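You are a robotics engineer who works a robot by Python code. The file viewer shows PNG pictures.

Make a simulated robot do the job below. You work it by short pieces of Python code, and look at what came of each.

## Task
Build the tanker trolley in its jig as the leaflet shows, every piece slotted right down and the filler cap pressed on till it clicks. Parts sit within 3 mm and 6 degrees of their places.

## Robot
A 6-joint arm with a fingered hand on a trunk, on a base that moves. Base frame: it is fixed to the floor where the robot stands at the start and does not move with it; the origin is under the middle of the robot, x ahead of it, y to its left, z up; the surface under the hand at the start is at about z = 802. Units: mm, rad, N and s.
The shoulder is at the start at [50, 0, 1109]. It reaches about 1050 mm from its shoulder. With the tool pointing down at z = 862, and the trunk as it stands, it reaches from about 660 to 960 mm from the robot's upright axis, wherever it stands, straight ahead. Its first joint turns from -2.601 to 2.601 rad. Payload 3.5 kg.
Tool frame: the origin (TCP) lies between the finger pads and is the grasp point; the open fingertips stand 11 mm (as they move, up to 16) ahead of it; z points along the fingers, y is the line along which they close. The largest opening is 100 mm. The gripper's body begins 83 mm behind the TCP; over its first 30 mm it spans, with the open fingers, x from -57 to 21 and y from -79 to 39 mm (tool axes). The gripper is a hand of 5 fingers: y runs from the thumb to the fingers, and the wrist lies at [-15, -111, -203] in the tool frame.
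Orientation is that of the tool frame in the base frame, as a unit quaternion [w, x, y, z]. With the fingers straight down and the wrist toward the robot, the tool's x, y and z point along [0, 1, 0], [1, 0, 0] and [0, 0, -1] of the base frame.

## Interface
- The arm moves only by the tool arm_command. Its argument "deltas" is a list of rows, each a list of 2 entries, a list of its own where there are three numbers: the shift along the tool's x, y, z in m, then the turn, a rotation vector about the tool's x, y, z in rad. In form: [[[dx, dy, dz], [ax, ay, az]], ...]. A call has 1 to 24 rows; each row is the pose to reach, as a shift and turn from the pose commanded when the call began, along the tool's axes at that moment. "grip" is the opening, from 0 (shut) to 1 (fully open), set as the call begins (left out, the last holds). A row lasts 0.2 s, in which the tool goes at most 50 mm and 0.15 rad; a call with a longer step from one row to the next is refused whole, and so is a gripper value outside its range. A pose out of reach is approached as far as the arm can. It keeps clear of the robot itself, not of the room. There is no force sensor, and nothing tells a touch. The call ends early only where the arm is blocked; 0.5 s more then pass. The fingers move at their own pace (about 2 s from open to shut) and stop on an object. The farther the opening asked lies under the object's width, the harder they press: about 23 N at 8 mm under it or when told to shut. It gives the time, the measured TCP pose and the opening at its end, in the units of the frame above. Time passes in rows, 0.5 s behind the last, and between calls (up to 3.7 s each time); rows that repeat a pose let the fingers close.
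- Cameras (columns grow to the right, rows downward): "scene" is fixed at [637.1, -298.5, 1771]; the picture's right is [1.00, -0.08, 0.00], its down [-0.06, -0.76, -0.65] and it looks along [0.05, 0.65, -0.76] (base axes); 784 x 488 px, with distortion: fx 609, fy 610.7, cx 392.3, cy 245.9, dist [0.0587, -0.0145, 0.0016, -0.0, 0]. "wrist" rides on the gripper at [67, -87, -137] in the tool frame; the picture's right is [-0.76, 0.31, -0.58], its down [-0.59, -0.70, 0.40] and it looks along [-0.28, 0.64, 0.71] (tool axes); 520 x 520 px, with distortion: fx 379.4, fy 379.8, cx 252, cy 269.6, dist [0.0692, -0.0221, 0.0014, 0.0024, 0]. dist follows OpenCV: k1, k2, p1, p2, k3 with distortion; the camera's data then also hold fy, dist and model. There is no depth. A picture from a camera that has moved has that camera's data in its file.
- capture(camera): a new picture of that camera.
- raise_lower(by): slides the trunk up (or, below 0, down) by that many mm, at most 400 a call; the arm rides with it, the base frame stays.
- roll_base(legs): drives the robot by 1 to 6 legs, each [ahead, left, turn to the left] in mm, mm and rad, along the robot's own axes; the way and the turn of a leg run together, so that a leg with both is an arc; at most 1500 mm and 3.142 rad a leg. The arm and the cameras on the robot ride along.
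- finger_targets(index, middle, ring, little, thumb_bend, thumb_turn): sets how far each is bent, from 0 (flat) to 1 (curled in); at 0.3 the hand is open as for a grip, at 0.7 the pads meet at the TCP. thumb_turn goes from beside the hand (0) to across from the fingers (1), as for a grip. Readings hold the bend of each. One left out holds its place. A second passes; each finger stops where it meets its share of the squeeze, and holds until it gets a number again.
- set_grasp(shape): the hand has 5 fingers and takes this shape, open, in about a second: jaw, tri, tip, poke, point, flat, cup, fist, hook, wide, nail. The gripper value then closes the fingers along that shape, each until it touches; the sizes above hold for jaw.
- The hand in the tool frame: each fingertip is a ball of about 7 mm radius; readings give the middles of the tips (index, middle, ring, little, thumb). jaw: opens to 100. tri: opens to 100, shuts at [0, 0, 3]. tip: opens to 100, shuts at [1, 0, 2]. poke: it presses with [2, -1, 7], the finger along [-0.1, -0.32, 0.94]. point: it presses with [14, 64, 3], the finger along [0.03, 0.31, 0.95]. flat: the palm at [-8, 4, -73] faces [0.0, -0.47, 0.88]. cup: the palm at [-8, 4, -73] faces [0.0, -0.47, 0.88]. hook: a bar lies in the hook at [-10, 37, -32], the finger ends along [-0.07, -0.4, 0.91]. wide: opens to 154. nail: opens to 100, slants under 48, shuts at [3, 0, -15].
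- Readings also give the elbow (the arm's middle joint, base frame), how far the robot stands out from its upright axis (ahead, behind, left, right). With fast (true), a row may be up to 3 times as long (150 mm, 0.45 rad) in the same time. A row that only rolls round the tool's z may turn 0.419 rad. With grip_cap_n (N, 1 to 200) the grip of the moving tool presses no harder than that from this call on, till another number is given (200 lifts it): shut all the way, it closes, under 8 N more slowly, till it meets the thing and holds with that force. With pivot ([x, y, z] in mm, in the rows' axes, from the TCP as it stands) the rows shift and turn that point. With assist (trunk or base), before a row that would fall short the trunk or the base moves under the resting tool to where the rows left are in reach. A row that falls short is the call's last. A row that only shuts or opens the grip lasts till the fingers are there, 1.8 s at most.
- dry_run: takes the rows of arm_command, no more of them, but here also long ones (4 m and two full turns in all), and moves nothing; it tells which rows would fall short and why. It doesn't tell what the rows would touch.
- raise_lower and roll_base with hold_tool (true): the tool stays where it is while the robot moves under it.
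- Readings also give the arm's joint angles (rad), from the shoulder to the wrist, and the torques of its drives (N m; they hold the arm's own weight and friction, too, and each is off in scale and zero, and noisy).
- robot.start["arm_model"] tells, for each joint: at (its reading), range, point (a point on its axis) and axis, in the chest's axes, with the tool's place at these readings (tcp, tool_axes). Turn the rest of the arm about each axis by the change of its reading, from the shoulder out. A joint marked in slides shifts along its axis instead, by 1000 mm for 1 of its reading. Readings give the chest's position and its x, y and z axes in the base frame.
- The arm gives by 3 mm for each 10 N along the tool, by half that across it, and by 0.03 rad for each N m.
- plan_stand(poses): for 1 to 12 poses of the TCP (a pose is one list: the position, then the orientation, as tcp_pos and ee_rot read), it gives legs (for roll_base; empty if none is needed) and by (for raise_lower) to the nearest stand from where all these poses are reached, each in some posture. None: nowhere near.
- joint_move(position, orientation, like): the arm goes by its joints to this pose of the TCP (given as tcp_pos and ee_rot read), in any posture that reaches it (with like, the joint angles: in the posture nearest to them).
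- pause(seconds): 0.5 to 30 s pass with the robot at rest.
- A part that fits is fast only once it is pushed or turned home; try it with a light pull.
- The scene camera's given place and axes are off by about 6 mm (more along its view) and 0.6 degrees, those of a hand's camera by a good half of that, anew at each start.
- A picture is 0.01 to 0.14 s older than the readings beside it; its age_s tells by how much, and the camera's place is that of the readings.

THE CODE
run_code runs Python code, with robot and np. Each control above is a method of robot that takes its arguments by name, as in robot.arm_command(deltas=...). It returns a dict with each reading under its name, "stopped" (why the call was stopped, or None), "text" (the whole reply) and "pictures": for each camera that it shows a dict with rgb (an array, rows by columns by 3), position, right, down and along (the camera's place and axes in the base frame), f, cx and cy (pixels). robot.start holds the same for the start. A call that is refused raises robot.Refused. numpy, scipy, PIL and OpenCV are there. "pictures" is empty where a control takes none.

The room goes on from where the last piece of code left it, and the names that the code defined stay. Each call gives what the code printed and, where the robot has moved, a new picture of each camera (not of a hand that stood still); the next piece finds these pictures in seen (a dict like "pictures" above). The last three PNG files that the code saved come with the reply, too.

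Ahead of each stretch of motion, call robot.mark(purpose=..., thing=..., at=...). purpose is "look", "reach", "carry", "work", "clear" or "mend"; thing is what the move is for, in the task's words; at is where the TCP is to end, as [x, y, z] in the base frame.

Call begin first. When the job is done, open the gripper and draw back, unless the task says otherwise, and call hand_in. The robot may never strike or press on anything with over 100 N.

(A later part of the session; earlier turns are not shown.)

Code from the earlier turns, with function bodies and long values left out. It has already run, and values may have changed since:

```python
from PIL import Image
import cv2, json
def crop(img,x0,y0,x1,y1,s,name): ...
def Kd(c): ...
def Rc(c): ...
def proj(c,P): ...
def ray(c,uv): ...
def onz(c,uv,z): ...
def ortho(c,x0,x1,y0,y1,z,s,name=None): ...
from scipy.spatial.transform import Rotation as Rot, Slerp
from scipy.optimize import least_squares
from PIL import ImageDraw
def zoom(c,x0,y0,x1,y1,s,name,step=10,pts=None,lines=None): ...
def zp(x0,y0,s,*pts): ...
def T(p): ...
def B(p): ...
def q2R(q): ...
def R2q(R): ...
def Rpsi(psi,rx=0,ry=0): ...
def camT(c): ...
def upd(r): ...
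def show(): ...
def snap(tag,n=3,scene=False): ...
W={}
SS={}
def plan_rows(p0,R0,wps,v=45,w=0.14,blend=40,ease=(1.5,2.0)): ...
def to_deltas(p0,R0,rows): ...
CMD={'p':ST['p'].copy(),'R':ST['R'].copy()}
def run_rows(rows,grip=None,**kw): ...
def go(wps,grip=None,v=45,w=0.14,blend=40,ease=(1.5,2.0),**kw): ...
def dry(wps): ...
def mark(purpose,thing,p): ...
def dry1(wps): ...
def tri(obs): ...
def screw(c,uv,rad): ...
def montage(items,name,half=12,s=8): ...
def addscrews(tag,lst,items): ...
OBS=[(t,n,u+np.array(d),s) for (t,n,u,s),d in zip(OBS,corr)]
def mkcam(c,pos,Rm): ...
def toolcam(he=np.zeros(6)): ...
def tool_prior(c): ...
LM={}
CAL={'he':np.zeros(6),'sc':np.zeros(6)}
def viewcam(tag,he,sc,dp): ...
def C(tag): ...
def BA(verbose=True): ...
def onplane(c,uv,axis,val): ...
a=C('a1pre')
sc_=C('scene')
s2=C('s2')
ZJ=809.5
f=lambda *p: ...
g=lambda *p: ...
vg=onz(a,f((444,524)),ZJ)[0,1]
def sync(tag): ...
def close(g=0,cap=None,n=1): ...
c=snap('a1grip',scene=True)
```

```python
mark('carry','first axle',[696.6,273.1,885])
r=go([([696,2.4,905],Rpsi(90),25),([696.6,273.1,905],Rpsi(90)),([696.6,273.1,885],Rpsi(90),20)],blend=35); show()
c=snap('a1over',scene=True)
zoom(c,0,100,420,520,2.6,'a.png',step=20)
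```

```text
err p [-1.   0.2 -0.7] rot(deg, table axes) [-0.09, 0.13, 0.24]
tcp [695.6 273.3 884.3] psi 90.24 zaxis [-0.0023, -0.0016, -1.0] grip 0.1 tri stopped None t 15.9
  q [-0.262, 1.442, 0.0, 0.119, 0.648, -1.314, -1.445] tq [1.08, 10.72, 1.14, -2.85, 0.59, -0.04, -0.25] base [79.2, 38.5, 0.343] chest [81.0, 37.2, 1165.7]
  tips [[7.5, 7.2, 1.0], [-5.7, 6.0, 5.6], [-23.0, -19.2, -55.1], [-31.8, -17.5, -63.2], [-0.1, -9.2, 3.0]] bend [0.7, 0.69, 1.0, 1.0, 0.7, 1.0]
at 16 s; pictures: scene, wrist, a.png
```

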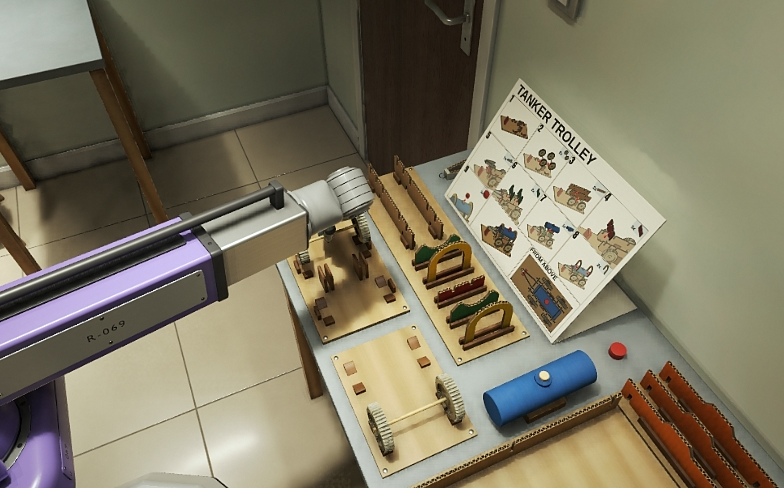

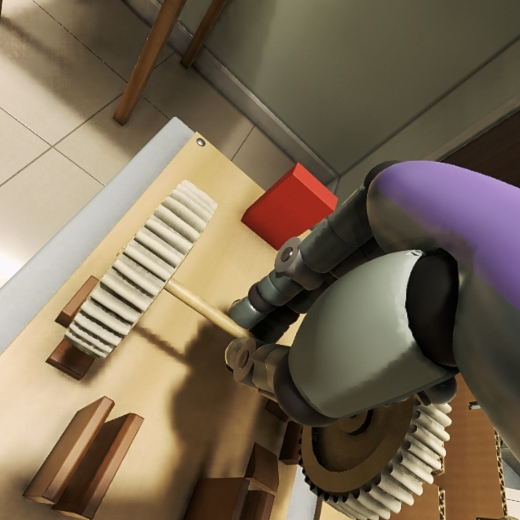

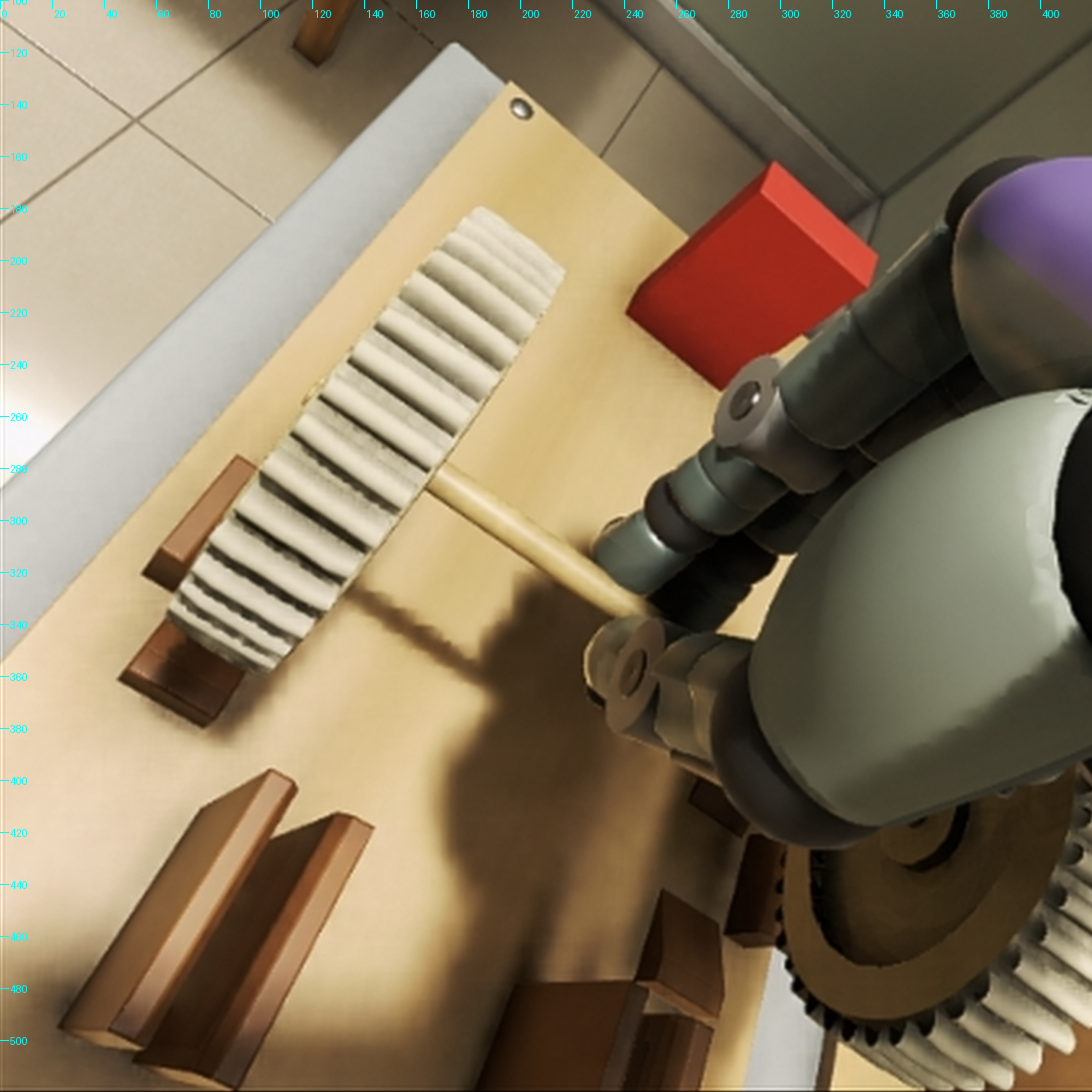

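```python
h=lambda *p: zp(0,100,2.6,*p)
LM.update({'g1':np.array([657.8,195.6,809.5]),'po1':np.array([683.5,405.3,809.5]),'po2':np.array([683,405.3,875]),'po3':np.array([723.7,405.3,875]),'c1':np.array([632.2,243,809.5]),'c2':np.array([650,243,809.5]),'g2':np.array([676.5,195.6,809.5]),'c3':np.array([632.2,123,809.5]),'c4':np.array([650,123,809.5])})
for n,p in [('g1',(444,524)),('g2',(541,603)),('c1',(429,256)),('c2',(517,331)),('po1',(915,53)),('c3',(70,705)),('c4',(186,792))]: OBS.append(('a1pre',n,f(p)[0],0.5))
OBS+= [('a1pre','po2',np.array([714/2.2,122/2.2]),0.7),('a1pre','po3',np.array([767/2.2,181/2.2]),0.7)]
for n,p in [('J0',(521,108.5)),('po1',(625,313)),('po2',(762,192)),('po3',(866,288)),('c1',(118,679)),('c2',(206,728)),('g1',(58,1027))]: OBS.append(('a1over',n,h(p)[0],0.6))
for n,p in [('J3',(463.5,159)),('A0',(375,290.5)),('c3',(528,136)),('c4',(585,185)),('g1',(686,76)),('g2',(731,116))]: OBS.append(('a1grip',n,h(p)[0],0.5))
BA()
def axle_fit(t0,P0,px0,t1,px1):
    c0,c1=C(t0),C(t1); us=[-69.4,-53.7,-53.7,-69.4,53.7,53.7,53.7,53.7]
    Q=np.array([onplane(c0,[px0[i]],0,P0[0]+us[i])[0] for i in range(len(px0))])-P0
    def res(x):
        R=Rot.from_rotvec([x[5],x[3],x[4]]).as_matrix()
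        return np.r_[(proj(c1,Q@R.T+x[:3])-px1).ravel(),x[5]*200]
    s=least_squares(res,np.r_[P0+c1['tp']-c0['tp'],0,0,0]); print('axle at',s.x[:3],'rot v,z deg',np.degrees(s.x[3:5]),'res',s.fun,'tcp',c1['tp'])
    return s.x
px0=h((510,203),(591,272),(281,665),(178,601),(880,970),(804,880),(880,1023),(1032,810))
px1=h((480,207),(565,271),(271,672),(167,611),(880,965),(808,880),(883,1019),(1030,810))
x=axle_fit('a1grip',np.array([702.4,2.4,846]),px0,'a1over',px1)
```

```text
a1grip {}
a1over {}
a1pre {'po3': [-1.1, -0.1]}
s1 {}
s2 {}
scene {}
cost 10.3 he [-1.6  1.   5.8] [0.32, 0.14, 0.15] sd [0.9 0.9 1. ] [0.12, 0.15, 0.15]
sc [-5.6 -2.6 -3.5] [-0.01, 0.38, -0.09]
{'A0': [626.2, 55.7, 806.5], 'A2': [779.4, -163.8, 806.5], 'A3': [625.5, -162.8, 806.5], 'J0': [624.2, 446.4, 809.6], 'J1': [784.0, 445.5, 809.6], 'J2': [783.5, 101.3, 809.6], 'J3': [623.3, 101.9, 809.6], 'P0': [827.4, 450.2, 807.0], 'P1': [961.2, 449.7, 807.0], 'P2': [960.0, -39.2, 807.0], 'P3': [825.7, -39.2, 807.0], 'c1': [633.1, 243.5, 809.2], 'c2': [651.1, 243.5, 809.5], 'c3': [632.3, 121.7, 811.5], 'c4': [650.5, 121.5, 811.6], 'g1': [658.5, 195.4, 809.6], 'g2': [677.1, 195.3, 810.1], 'po1': [684.7, 403.8, 810.3], 'po2': [683.5, 397.3, 878.4], 'po3': [723.4, 401.9, 875.1]}
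views {'a1grip': [-0.0, -0.1, -0.1], 'a1over': [-0.2, -0.0, 0.2], 'a1pre': [-0.2, 0.2, -0.3], 's1': [0.0, 0.0, -0.1], 's2': [0.6, -0.1, 0.3]}
tips [[-0.1, 0.4], [-0.6, 0.1], [1.9, 0.3]]
axle at [700.6 272.3 883.3] rot v,z deg [-0.6  1.3] res [-1.   0.1  3.7  0.2 -0.5  1.   0.1 -0.2  0.4  0.9 -1.5 -1.  -0.5  0.7  0.2 -2.3 -1.3] tcp [696.1 273.2 885.1]
at 16 s; pictures: none, as the robot has not moved
```

```python
def carry_to(tag,Pobj,Ptgt,rotdeg):
    "tool pose that brings object point Pobj to Ptgt, with a turn (table axes, deg)"
    c=C(tag); dR=Rot.from_rotvec(np.radians(rotdeg)).as_matrix()
    return np.array(Ptgt,float)+dR@(c['tp']-np.array(Pobj,float)),dR@c['tR']
sync('a1over')
p,R=carry_to('a1over',x[:3],[703.8,273.3,849.3],[0,0.5,-1.5]); print(p)
mark('carry','first axle',p)
r=go([(p+[0,0,18],R,20),(p,R,10)],blend=15); show()
c=snap('a1set',scene=True)
zoom(c,0,100,420,520,2.6,'a.png',step=20)
```

```text
[699.3 274.4 851.1]
err p [ 0.7 -0.2  0.9] rot(deg, table axes) [-0.11, -0.41, -0.01]
tcp [700.  274.2 852. ] psi 88.73 zaxis [-0.0023, -0.0016, -1.0] grip 0.1 tri stopped None t 17.3
  q [-0.265, 1.388, 0.0, 0.126, 0.653, -1.255, -1.45] tq [0.97, 10.86, 1.31, -4.02, 0.55, 0.03, -0.25] base [79.2, 38.5, 0.341] chest [81.0, 37.2, 1165.7]
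  tips [[7.5, 7.2, 1.0], [-10.4, 0.2, 1.4], [-23.0, -19.2, -55.1], [-31.8, -17.5, -63.2], [0.7, 0.6, 0.4]] bend [0.7, 0.73, 1.0, 1.0, 0.72, 1.0]
at 18 s; pictures: scene, wrist, a.png
```

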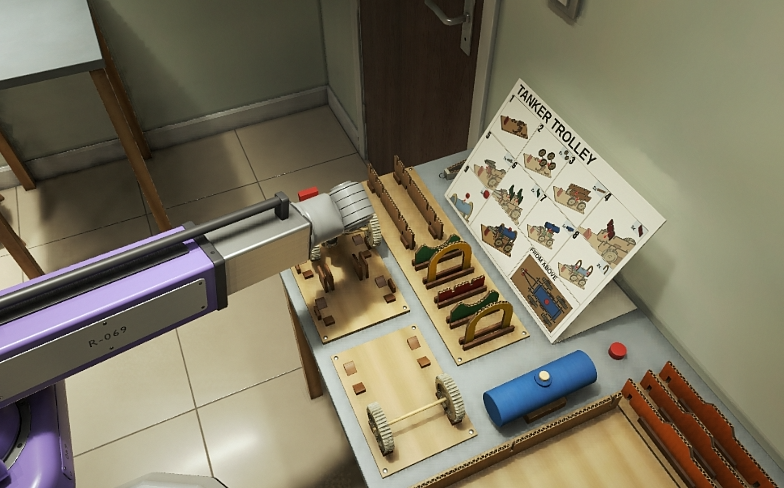

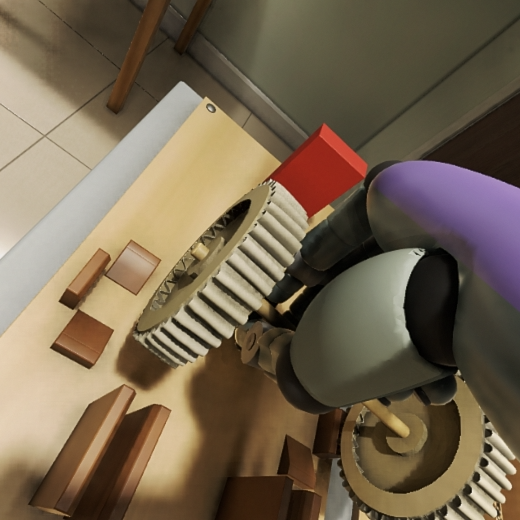

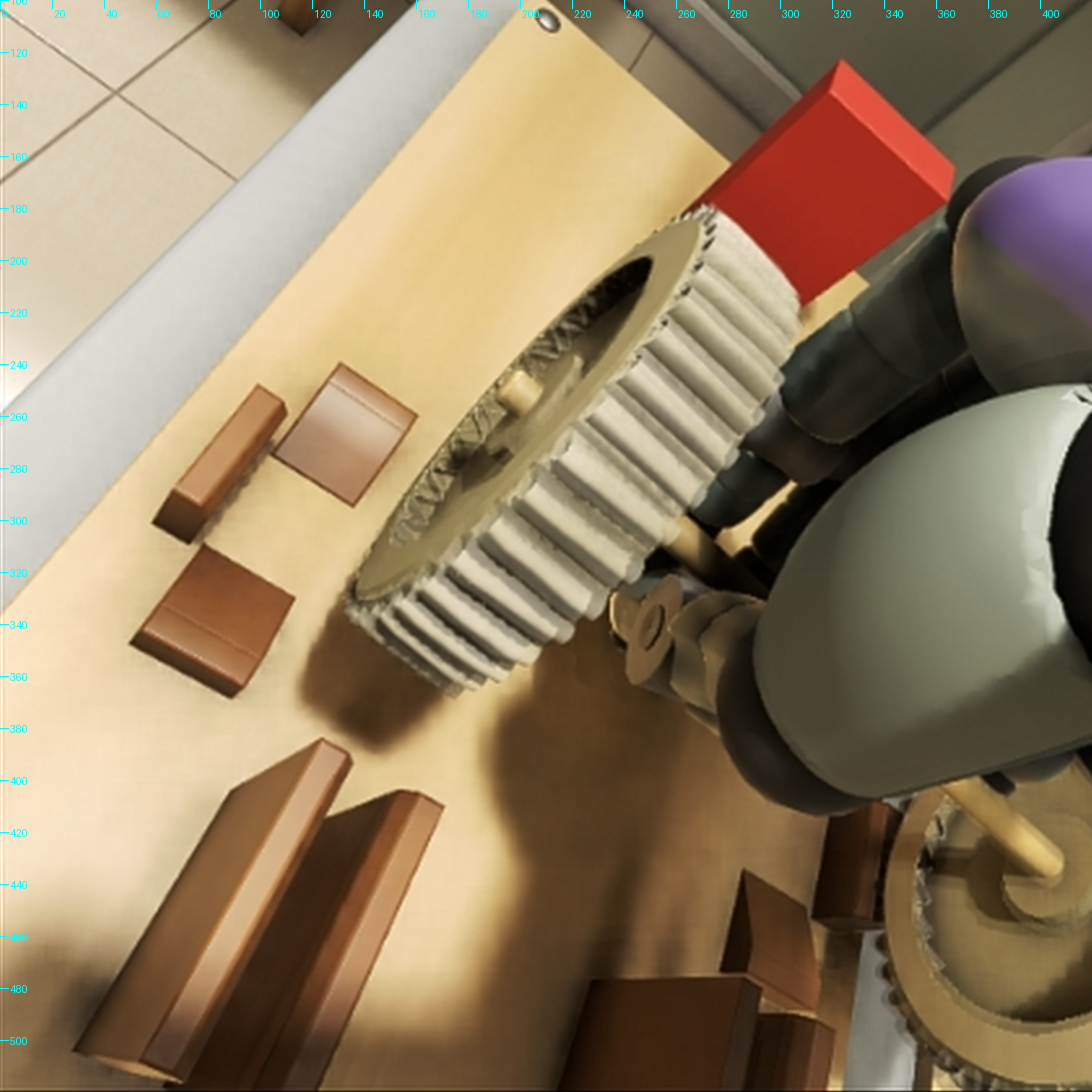

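```python
sp=lambda t: mkcam(SS[t],*[C('scene')['position'],Rc(C('scene'))])
zoom(SS['a1set'],290,190,420,300,8,'a.png')
zoom(W['a1set'],120,160,340,390,5,'b.png')
zoom(W['a1set'],300,340,520,520,5,'c.png')
```

```text
at 18 s; pictures: a.png, b.png, c.png
```

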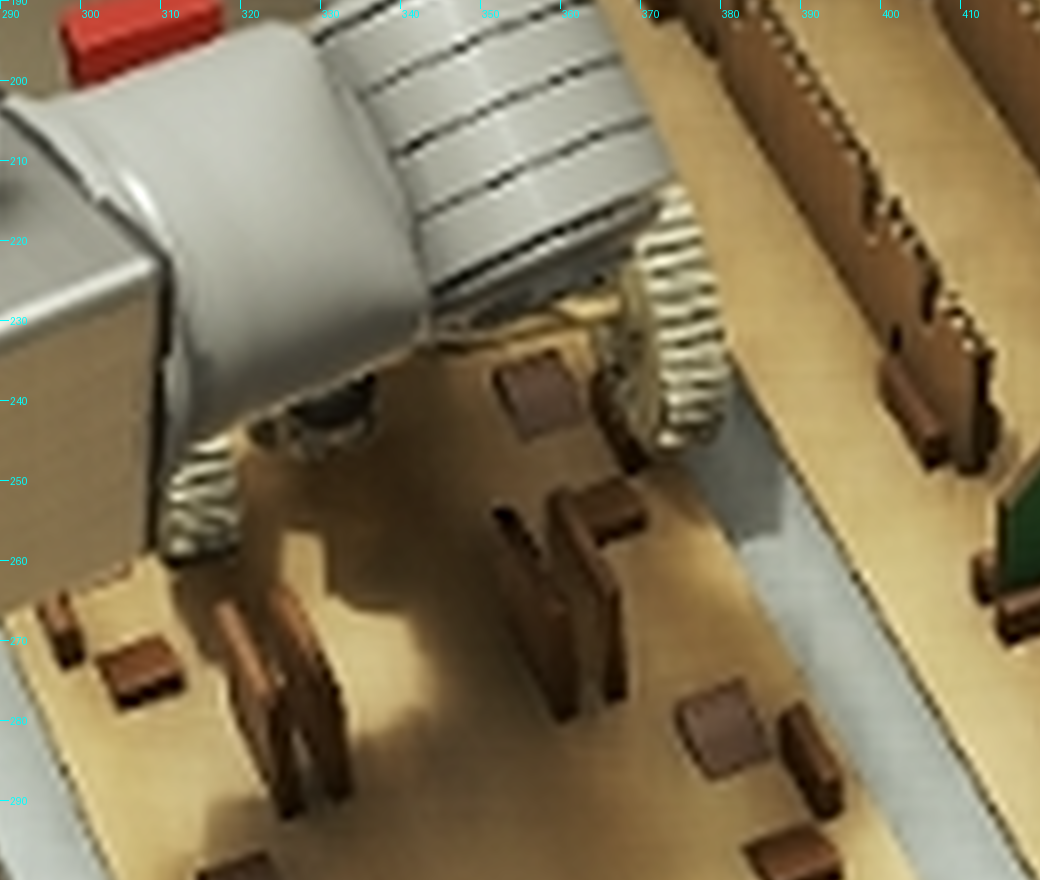

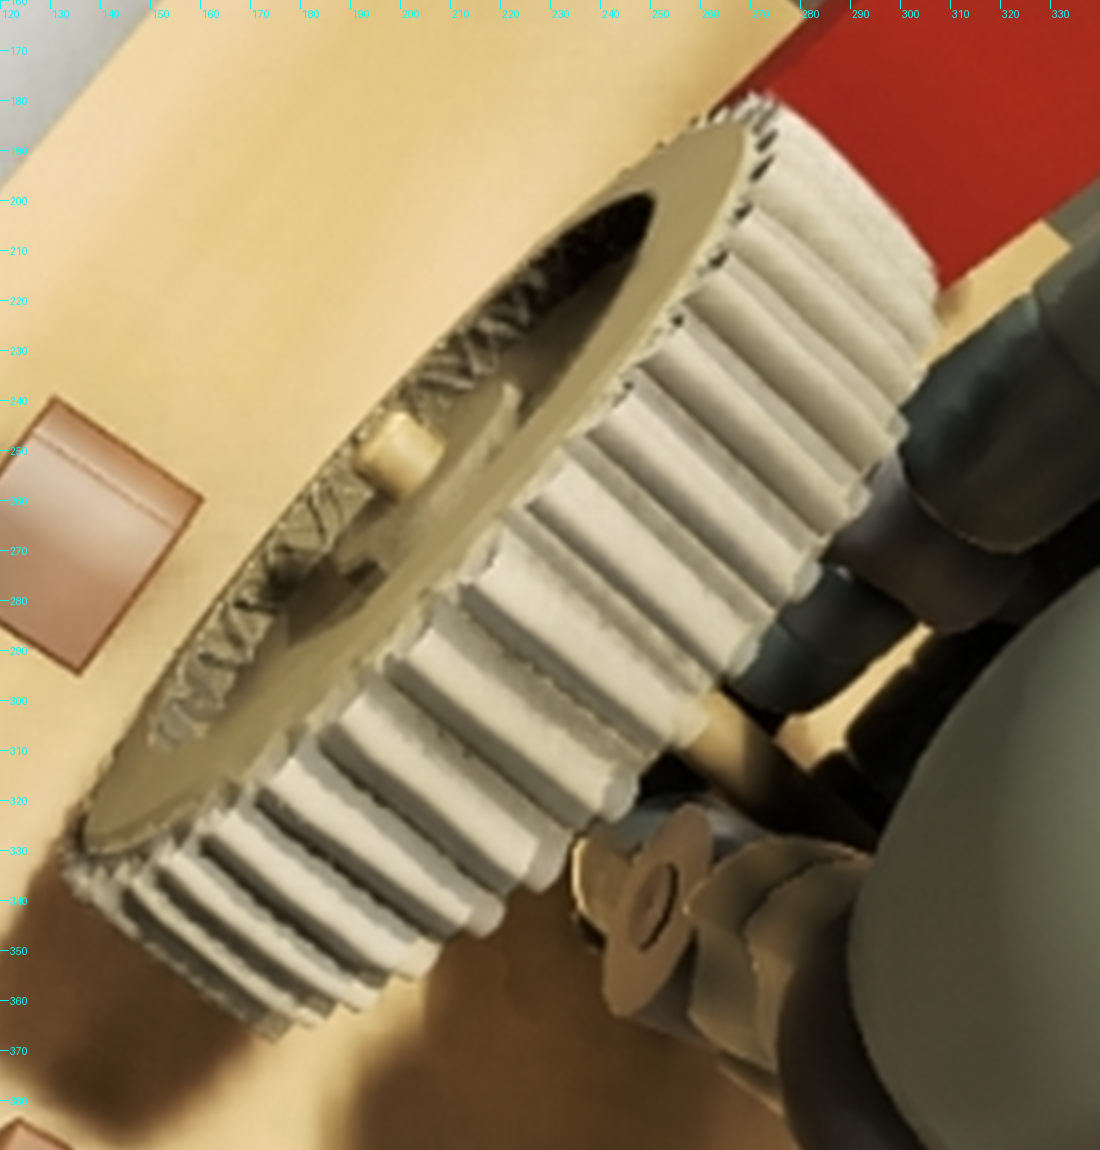

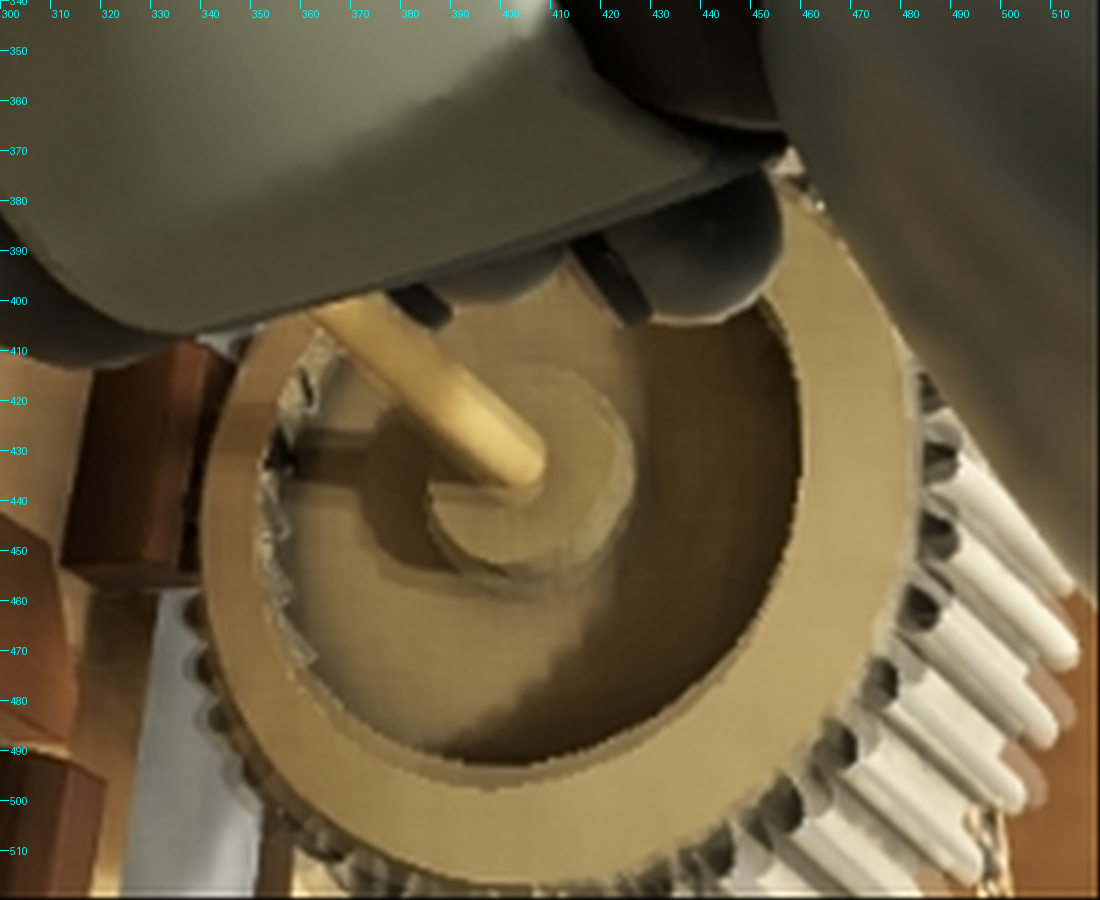

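```python
for n,p in [('J0',(547,21)),('po2',(828,91)),('c1',(128,643)),('c2',(231,699)),('g1',(72,1049))]:
    if n!='po2': OBS.append(('a1set',n,h(p)[0],0.6))
OBS=[o for o in OBS if o[1] not in('po2','po3','c3','c4')]
BA()
def curve_res(c,P3,pts):
    uv=proj(c,P3); A=uv[:-1]; D=uv[1:]-A; out=[]
    for p in np.atleast_2d(pts):
        t=np.clip(((p-A)*D).sum(1)/((D*D).sum(1)+1e-12),0,1); e=p-(A+D*t[:,None]); d=np.hypot(*e.T); i=d.argmin()
        out.append(np.sign(D[i,0]*e[i,1]-D[i,1]*e[i,0])*d[i])
    return np.array(out)
th_=np.linspace(0,2*np.pi,181)
def axc(x,s,r):
    R=Rot.from_rotvec([0,x[3],x[4]]).as_matrix()
    return np.c_[np.full(181,s),r*np.cos(th_),r*np.sin(th_)]@R.T+x[:3]
def axp(x,s): return Rot.from_rotvec([0,x[3],x[4]]).as_matrix()@np.array([s,0,0.])+x[:3]
fo=zp(300,340,5,(203,500),(215,400),(250,340),(220,640),(290,770),(400,860),(520,880),(660,850),(790,770),(880,640),(918,500),(905,380),(850,270),(800,205))
fi=zp(300,340,5,(257,500),(285,370),(300,670),(400,752),(500,767),(620,735),(740,640),(800,500),(795,380),(765,300))
no=zp(120,160,5,(745,125),(750,170),(690,290),(500,520),(380,660),(240,790),(100,850),(82,830),(130,730),(250,540),(560,230),(680,140))
ni=zp(120,160,5,(655,195),(630,260),(150,745))
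c=C('a1set'); s2=C('s2')
s2o=zp(0,280,5,(340,108),(302,180),(296,260),(370,545),(405,540),(432,440),(425,300),(390,170))
s2i=zp(0,280,5,(333,159),(306,220),(380,497),(405,420),(398,300),(370,200))
def res(x):
    x0=np.array([702.5,2.4,846,0,0])
    return np.r_[curve_res(c,axc(x,x[7],x[5]),fo),curve_res(c,axc(x,x[7],x[6]),fi),curve_res(c,axc(x,-x[8],x[5]),no),curve_res(c,axc(x,-x[8],x[6]),ni),
      curve_res(s2,axc(x0,x[7],x[5]),s2o)*2,curve_res(s2,axc(x0,x[7],x[6]),s2i)*2,(x[7]-53.7)*2,(x[8]-69.4)*2,
      (proj(sp('a1set'),axp(x,55))[0]-zp(290,190,8,(620,305))[0])]
s=least_squares(res,[728,275,855,0,0,38,28,53.7,69.4]); xa=s.x; print(xa[:3],np.degrees(xa[3:5]),xa[5:],s.fun)
print('near wheel',axp(xa,-61.5),'far wheel',axp(xa,61.5),'tcp',c['tp'])
for ss in (-40,-30,-20,-10): print(ss,c['tR'].T@(axp(xa,ss)-c['tp']))
zoom(c,100,150,520,520,2.6,'a.png',lines=[proj(c,axc(xa,a_,b_)) for a_,b_ in[(xa[7],xa[5]),(xa[7],xa[6]),(-xa[8],xa[5]),(-xa[8],xa[6])]])
r=robot.capture(camera='wrist'); print(np.abs(r['pictures']['wrist']['rgb'].astype(float)-c['rgb']).mean())
```

```text
a1grip {}
a1over {}
a1pre {}
a1set {}
s1 {}
s2 {}
scene {}
cost 7.6 he [-1.5  1.   5.8] [0.31, 0.12, 0.18] sd [0.8 0.9 1. ] [0.12, 0.14, 0.13]
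sc [-6.1 -2.1 -4.1] [-0.01, 0.35, -0.12]
{'A0': [626.3, 55.6, 806.8], 'A2': [779.3, -163.9, 806.8], 'A3': [625.5, -162.8, 806.8], 'J0': [624.7, 445.7, 810.0], 'J1': [784.4, 444.9, 810.0], 'J2': [783.6, 100.9, 810.0], 'J3': [623.5, 101.6, 810.0], 'P0': [827.7, 449.6, 807.4], 'P1': [961.3, 449.1, 807.4], 'P2': [959.8, -39.5, 807.4], 'P3': [825.7, -39.3, 807.4], 'c1': [633.4, 243.5, 809.3], 'c2': [651.4, 243.3, 809.7], 'g1': [658.8, 195.5, 809.7], 'g2': [677.3, 195.2, 810.3], 'po1': [685.0, 403.1, 810.7]}
views {'a1grip': [0.0, -0.0, -0.0], 'a1over': [0.0, -0.0, -0.1], 'a1pre': [-0.1, 0.2, -0.2], 'a1set': [-0.4, 0.0, 0.1], 's1': [-0.0, 0.1, -0.1], 's2': [0.6, -0.2, 0.3]}
tips [[-0.1, 0.4], [-0.6, 0.1], [1.9, 0.3]]
[725.1 273.  869.9] [ 4.2 -3.9] [34.8 26.8 54.  69.5] [ 0.6 -1.5 -0.   2.   2.4  0.3  0.5  0.  -1.8 -1.7 -1.6 -0.2  1.8  0.9 -1.3 -2.3 -1.5 -0.8  0.6  1.2  0.1  0.2  0.6 -0.1 -0.  -1.1 -1.1  1.4 -0.3
 -1.1  1.3 -0.1  1.6 -0.4  2.   1.5 -0.8  4.  -1.8 -0.8  2.5  1.4 -1.3  0.4 -0.8 -1.8 -2.  -0.3 -0.8  0.2  2.5  2.1  1.5  0.7  0.2 -0.3  0.2]
near wheel [664.  277.2 874.4] far wheel [786.3 268.9 865.4] tcp [699.8 275.  852.4]
-40 [ 14.5   0.3 -20.4]
-30 [  4.6  -0.1 -19.7]
-20 [ -5.4  -0.5 -19. ]
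-10 [-15.4  -1.  -18.3]
2.558680966469428
at 18 s; pictures: a.png
```

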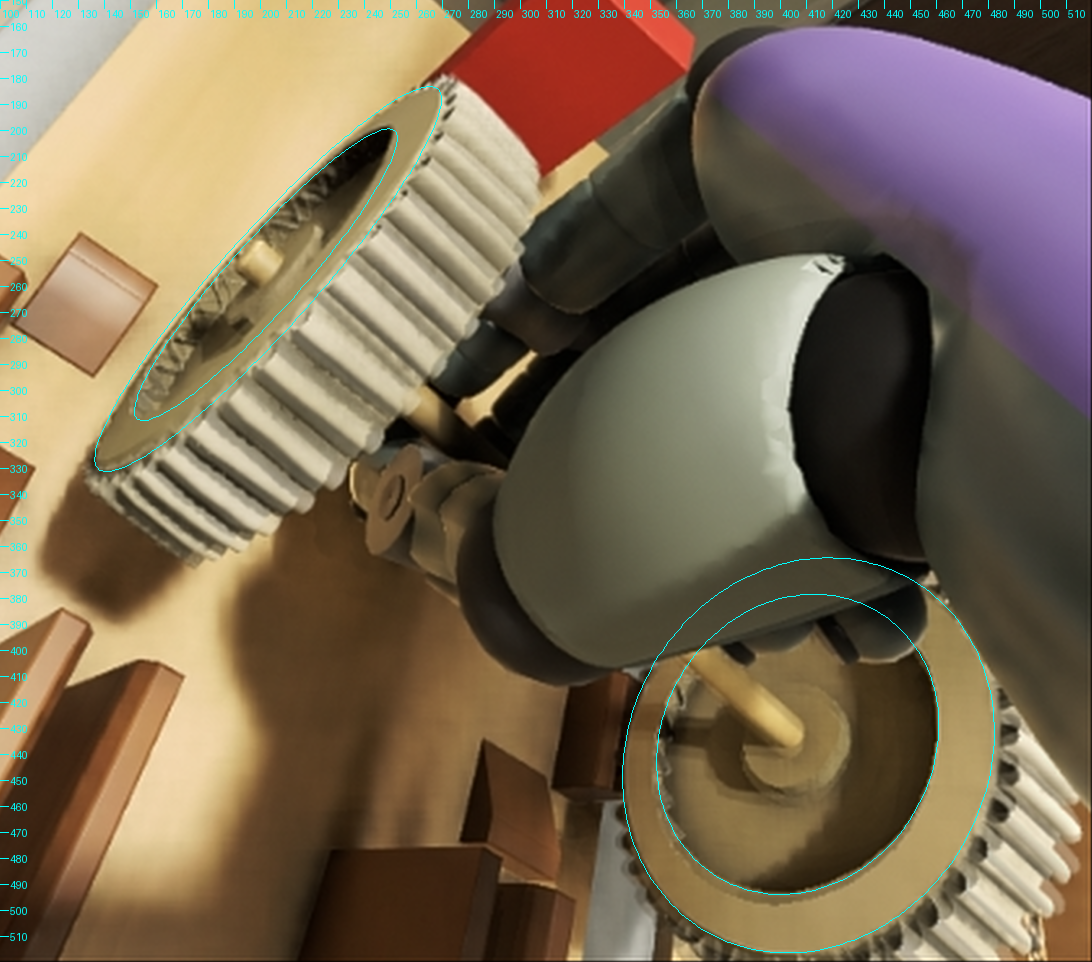

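```python
tc=toolcam(CAL['he'])
print('open41: thumb IP disc',onplane(tc,[[227,412]],0,9),'MCP ball',onplane(tc,[[308,425]],0,0),'index PIP disc',onplane(tc,[[294,224.5]],0,17),'index DIP',onplane(tc,[[271,267]],0,8),'index MCP',onplane(tc,[[385,190]],0,8))
print('shut: thumb IP disc',onplane(tc,[[251,341]],0,9),'MCP ball',onplane(tc,[[312,372]],0,0))
print('grip: thumb IP disc',onplane(tc,[[244,360]],0,9),'index PIP',onplane(tc,[[286,249]],0,17),'DIP',onplane(tc,[[262,294]],0,8))
print('open100: thumb IP disc',onplane(tc,[[206,473]],0,9),'MCP',onplane(tc,[[303,435]],0,0),'index PIP',onplane(tc,[[305,212]],0,15))
def grid(c,xv,name,box,s):
    L=[]
    for y in range(-80,61,10): L.append(proj(tc,[[xv,y,z] for z in np.linspace(-90,20,12)]))
    for z in range(-90,21,10): L.append(proj(tc,[[xv,y,z] for y in np.linspace(-80,60,15)]))
    zoom(c,*box,s,name,lines=L,step=0)
def toolortho(c,xv,name,s=6):
    ys=np.arange(-90,70,1/s); zs=np.arange(-110,30,1/s); Y,Z=np.meshgrid(ys,zs)
    uv=proj(tc,np.c_[np.full(Y.size,xv),Y.ravel(),Z.ravel()]).astype(np.float32)
    im=Image.fromarray(cv2.remap(c['rgb'],uv[:,0].reshape(Y.shape),uv[:,1].reshape(Y.shape),cv2.INTER_CUBIC)); d=ImageDraw.Draw(im)
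    for y in range(-80,70,20): d.line([((y+90)*s,0),((y+90)*s,im.size[1])],fill=(0,255,255)); d.text(((y+90)*s+2,2),str(y),fill=(255,0,0))
    for z in range(-100,30,20): d.line([(0,(z+110)*s),(im.size[0],(z+110)*s)],fill=(0,255,255)); d.text((2,(z+110)*s+2),str(z),fill=(255,0,0))
    im.save(name)
toolortho(W['a1pre'],9,'a.png'); toolortho(W['a1grip'],9,'b.png')
```

```text
open41: thumb IP disc [[  9.  -41.3 -17.6]] MCP ball [[  0.  -44.5 -48.3]] index PIP disc [[ 17.   37.9 -31.6]] index DIP [[ 8.  33.9 -6.2]] index MCP [[  8.   35.2 -71.7]]
shut: thumb IP disc [[  9.  -12.8 -16. ]] MCP ball [[  0.  -27.5 -44.9]]
grip: thumb IP disc [[  9.  -21.2 -16. ]] index PIP [[ 17.   21.4 -32.7]] DIP [[ 8.  15.8 -7.8]]
open100: thumb IP disc [[  9.  -59.9 -18.4]] MCP [[  0.  -47.1 -47.1]] index PIP [[ 15.   47.2 -33.4]]
at 18 s; pictures: a.png, b.png
```

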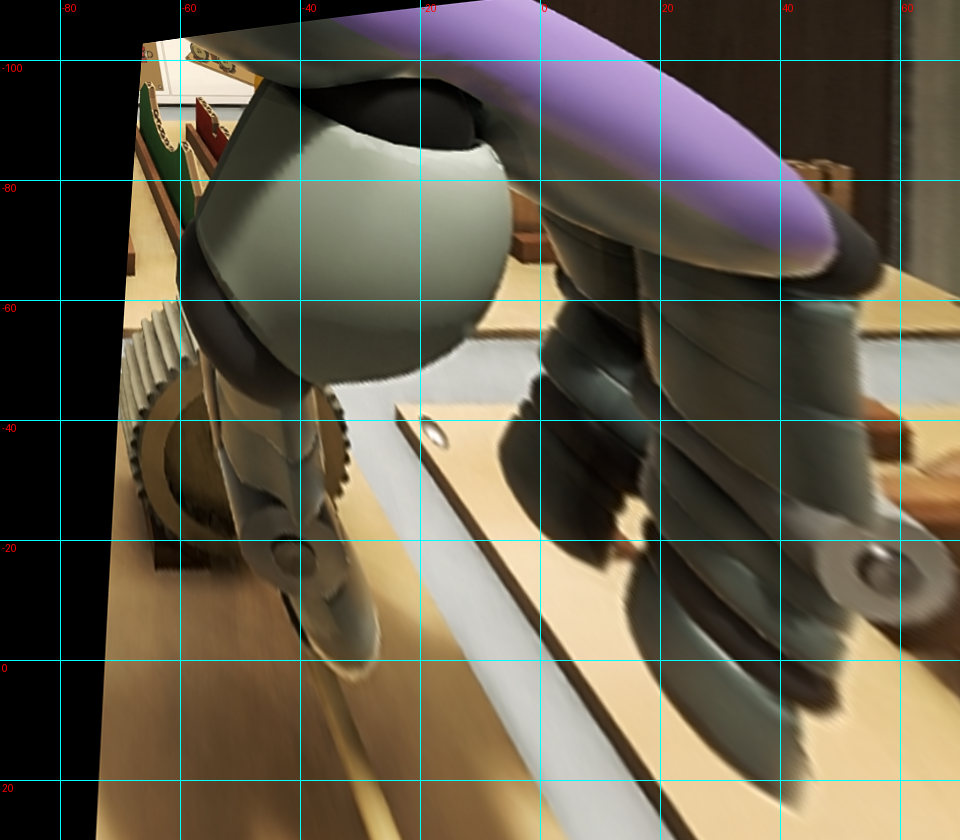

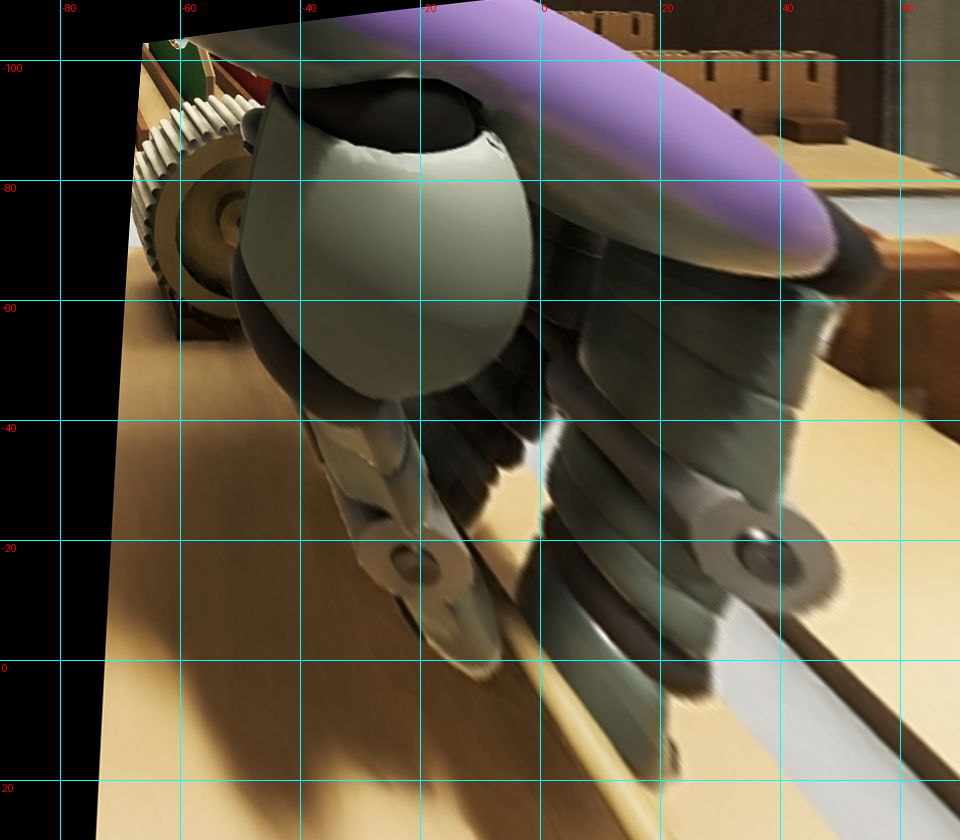

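```python
sync('a1set')
p,R=carry_to('a1set',axp(xa,-25),[679.3,273.2,859],[0,0,3.7]); print(p)
mark('mend','first axle',p)
r=go([(p,R,6)]); show()
c=snap('a1mend',scene=True)
zoom(c,0,100,520,520,2.2,'a.png',step=20)
zoom(SS['a1mend'],280,190,410,300,8,'b.png')
```

```text
[678.8 273.5 839.7]
err p [ 0.  -1.9 -0.5] rot(deg, table axes) [-0.17, 0.38, -0.25]
tcp [678.8 271.6 839.2] psi 92.10 zaxis [-0.0088, -0.0047, -1.0] grip 0.1 tri stopped None t 19.2
  q [-0.271, 1.363, 0.0, 0.115, 0.658, -1.272, -1.506] tq [1.07, 10.4, 1.17, -4.18, 0.57, -0.11, -0.23] base [79.2, 38.5, 0.341] chest [80.9, 37.2, 1165.7]
  tips [[8.1, 7.9, 2.0], [-10.4, 0.2, 1.4], [-23.0, -19.2, -55.1], [-31.8, -17.5, -63.2], [0.7, 0.6, 0.4]] bend [0.7, 0.73, 1.0, 1.0, 0.72, 1.0]
at 19 s; pictures: scene, wrist, a.png, b.png
```

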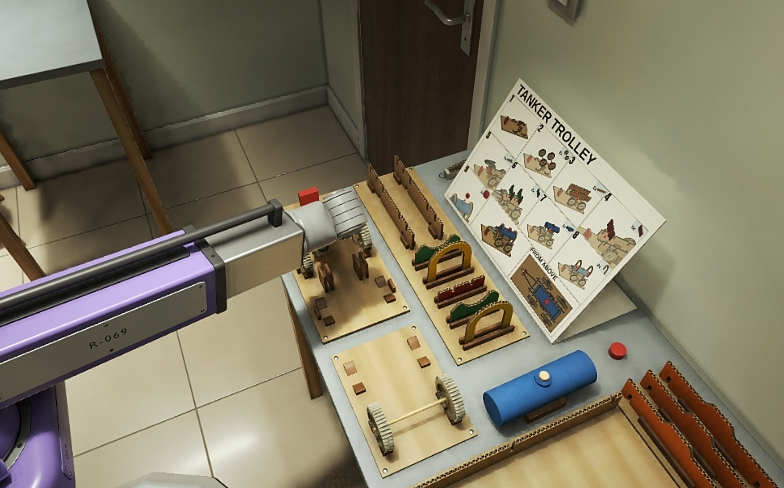

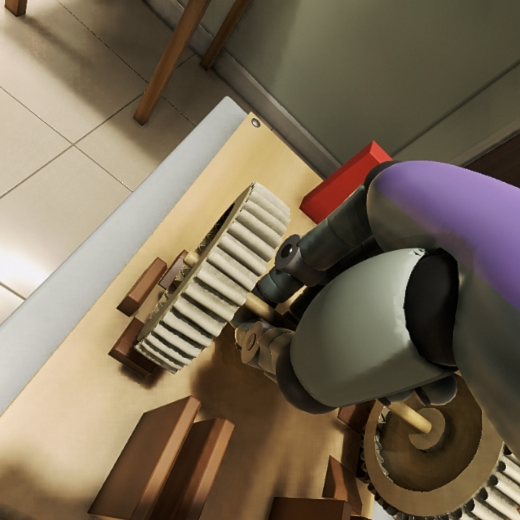

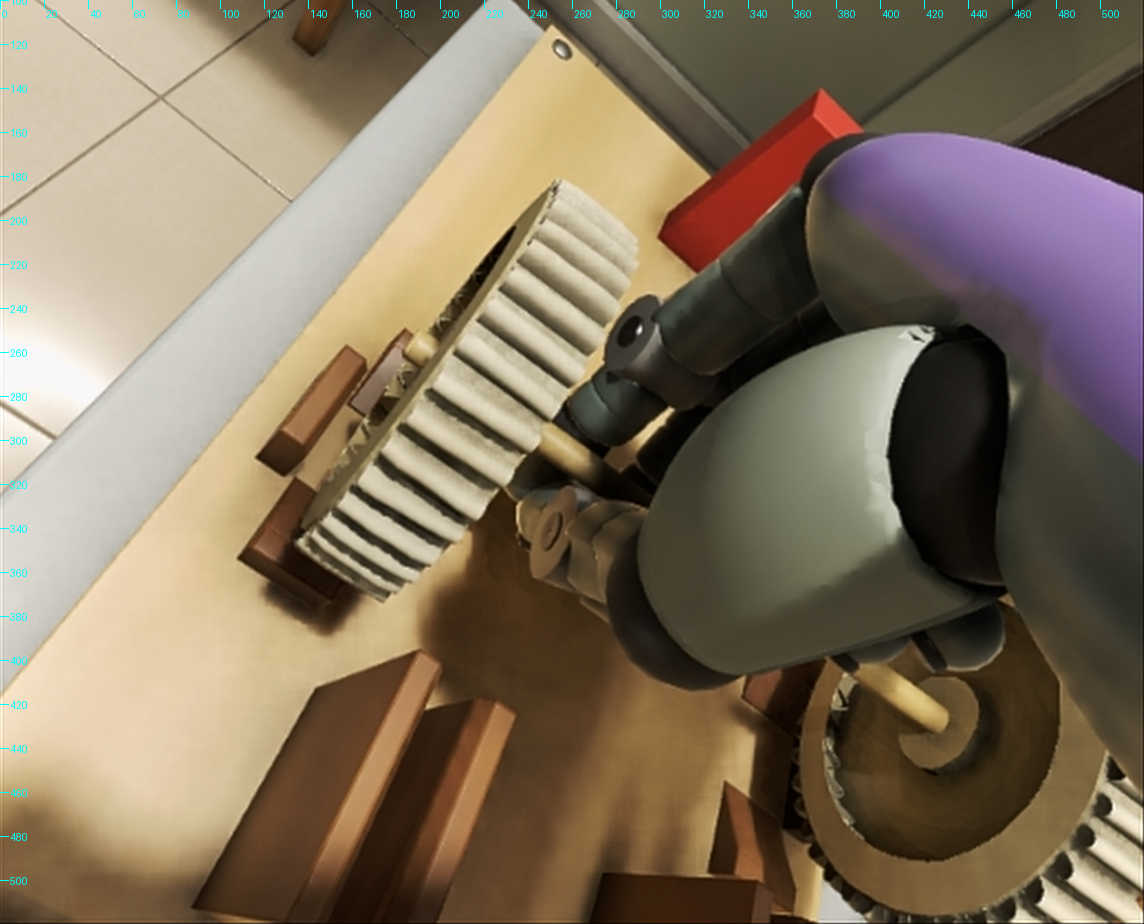

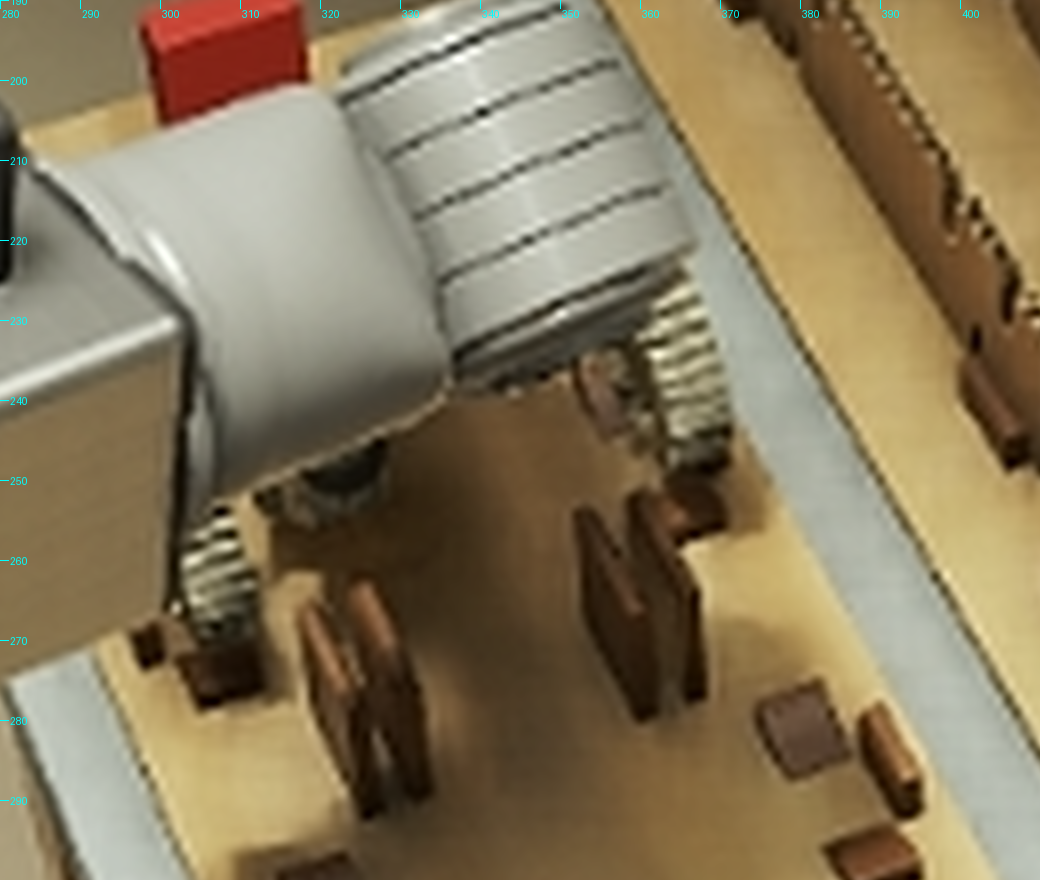

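```python
h2=lambda *p: zp(0,100,2.2,*p)
for n,p in [('J0',(562,49.5)),('po1',(658,233)),('c1',(236,557)),('g1',(191,907))]: OBS.append(('a1mend',n,h2(p)[0],0.7))
BA(False)
c=C('a1mend')
fi=h2((828,750),(835,700),(850,820),(900,857),(940,860),(1000,830),(1045,770),(1060,710),(1050,650),(1020,612))
fo=h2((802,760),(812,700),(815,830),(860,890),(940,915),(1020,885),(1080,820),(1105,760))
no=h2((553,189),(303,538),(430,385),(500,285),(445,315))
def res(x): return np.r_[curve_res(c,axc(x,54,34.8),fo),curve_res(c,axc(x,54,26.8),fi),curve_res(c,axc(x,-69.5,34.8),no),proj(c,axp(x,-71.5))[0]-h2((414,344))[0]]
s=least_squares(res,[706,272,860,0,0]); xa=s.x; print(xa[:3],np.degrees(xa[3:5]),s.fun)
print('near wheel',axp(xa,-61.5),'far wheel',axp(xa,61.5),'tcp',c['tp'])
zoom(c,100,150,520,520,2.6,'a.png',lines=[proj(c,axc(xa,a_,b_)) for a_,b_ in[(54,34.8),(54,26.8),(-69.5,34.8),(-69.5,26.8),(-54,39.5)]])
```

```text
[704.7 273.2 859.7] [-3.5  0.5] [ 0.9  1.2  0.5 -0.5 -1.6 -0.6 -0.2 -0.2  0.3  0.1  0.4  0.   0.   1.7  2.   1.4  0.2 -0.5 -2.4 -3.   0.4  0.1  2.2  0.9  2.3]
near wheel [643.3 272.6 856. ] far wheel [766.  273.7 863.4] tcp [678.8 272.8 839. ]
at 19 s; pictures: a.png
```

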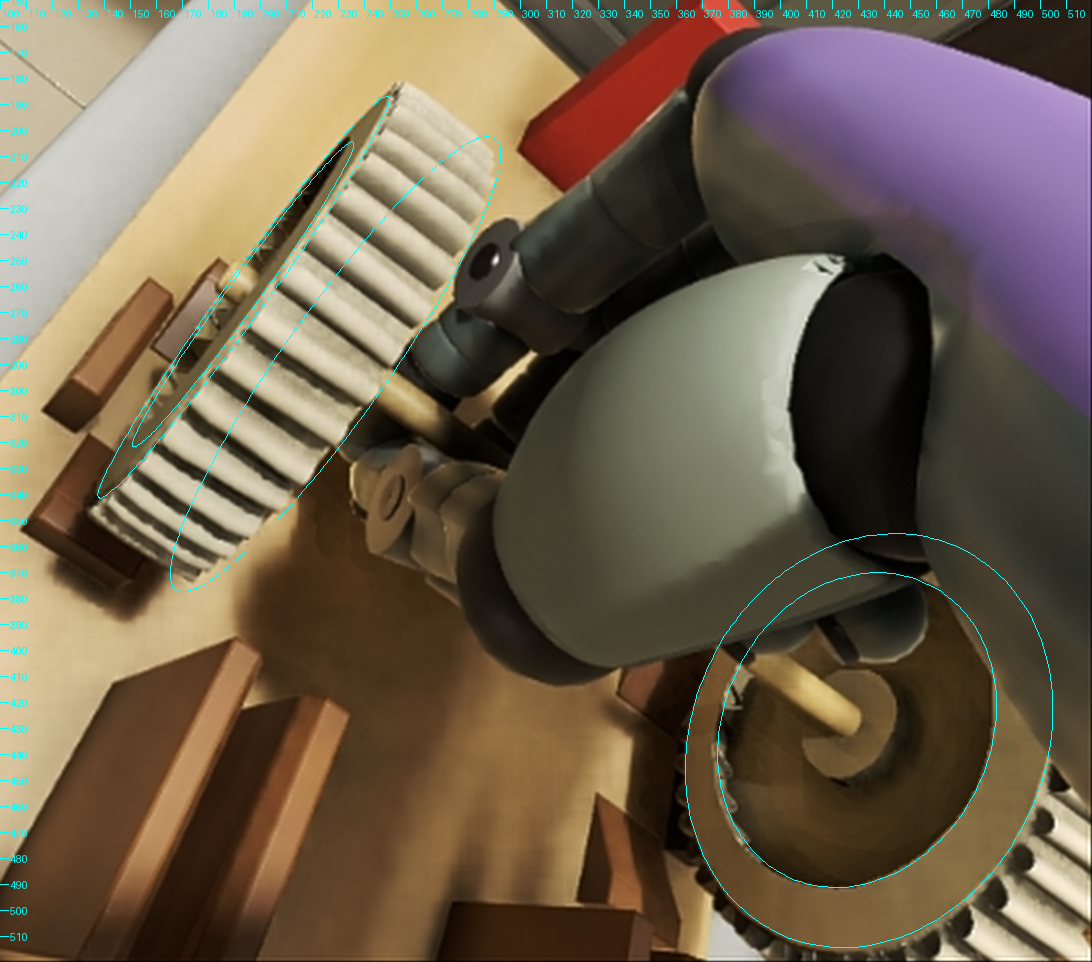

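```python
sync('a1mend')
p=CMD['p']+[-2,0.5,-6.5]; R=CMD['R'].copy()
mark('mend','first axle',p)
r=go([(p,R,5)])
mark('clear','first axle',p+[0,0,35])
r=close(0.13); show()
c=snap('a1open',scene=True)
zoom(c,0,100,520,520,2.2,'a.png',step=20)
```

```text
err p [-0.4 -0.4 -0.8] rot(deg, table axes) [-0.0, 0.09, 0.07]
err p [-0.4 -0.4 -0.7] rot(deg, table axes) [-0.0, 0.09, 0.07]
tcp [676.4 272.9 831.8] psi 92.10 zaxis [-0.0088, -0.0047, -1.0] grip 14.6 tri stopped None t 21.7
  q [-0.272, 1.351, 0.0, 0.113, 0.66, -1.26, -1.513] tq [1.24, 10.74, 1.04, -4.86, 0.56, -0.15, -0.25] base [79.2, 38.5, 0.341] chest [80.9, 37.1, 1165.7]
  tips [[9.0, 14.2, 3.3], [-9.0, 12.8, 4.0], [-23.1, -17.2, -40.9], [-33.1, -16.4, -48.9], [-0.1, -13.9, 2.9]] bend [0.66, 0.65, 0.94, 0.96, 0.64, 1.0]
at 22 s; pictures: scene, wrist, a.png
```

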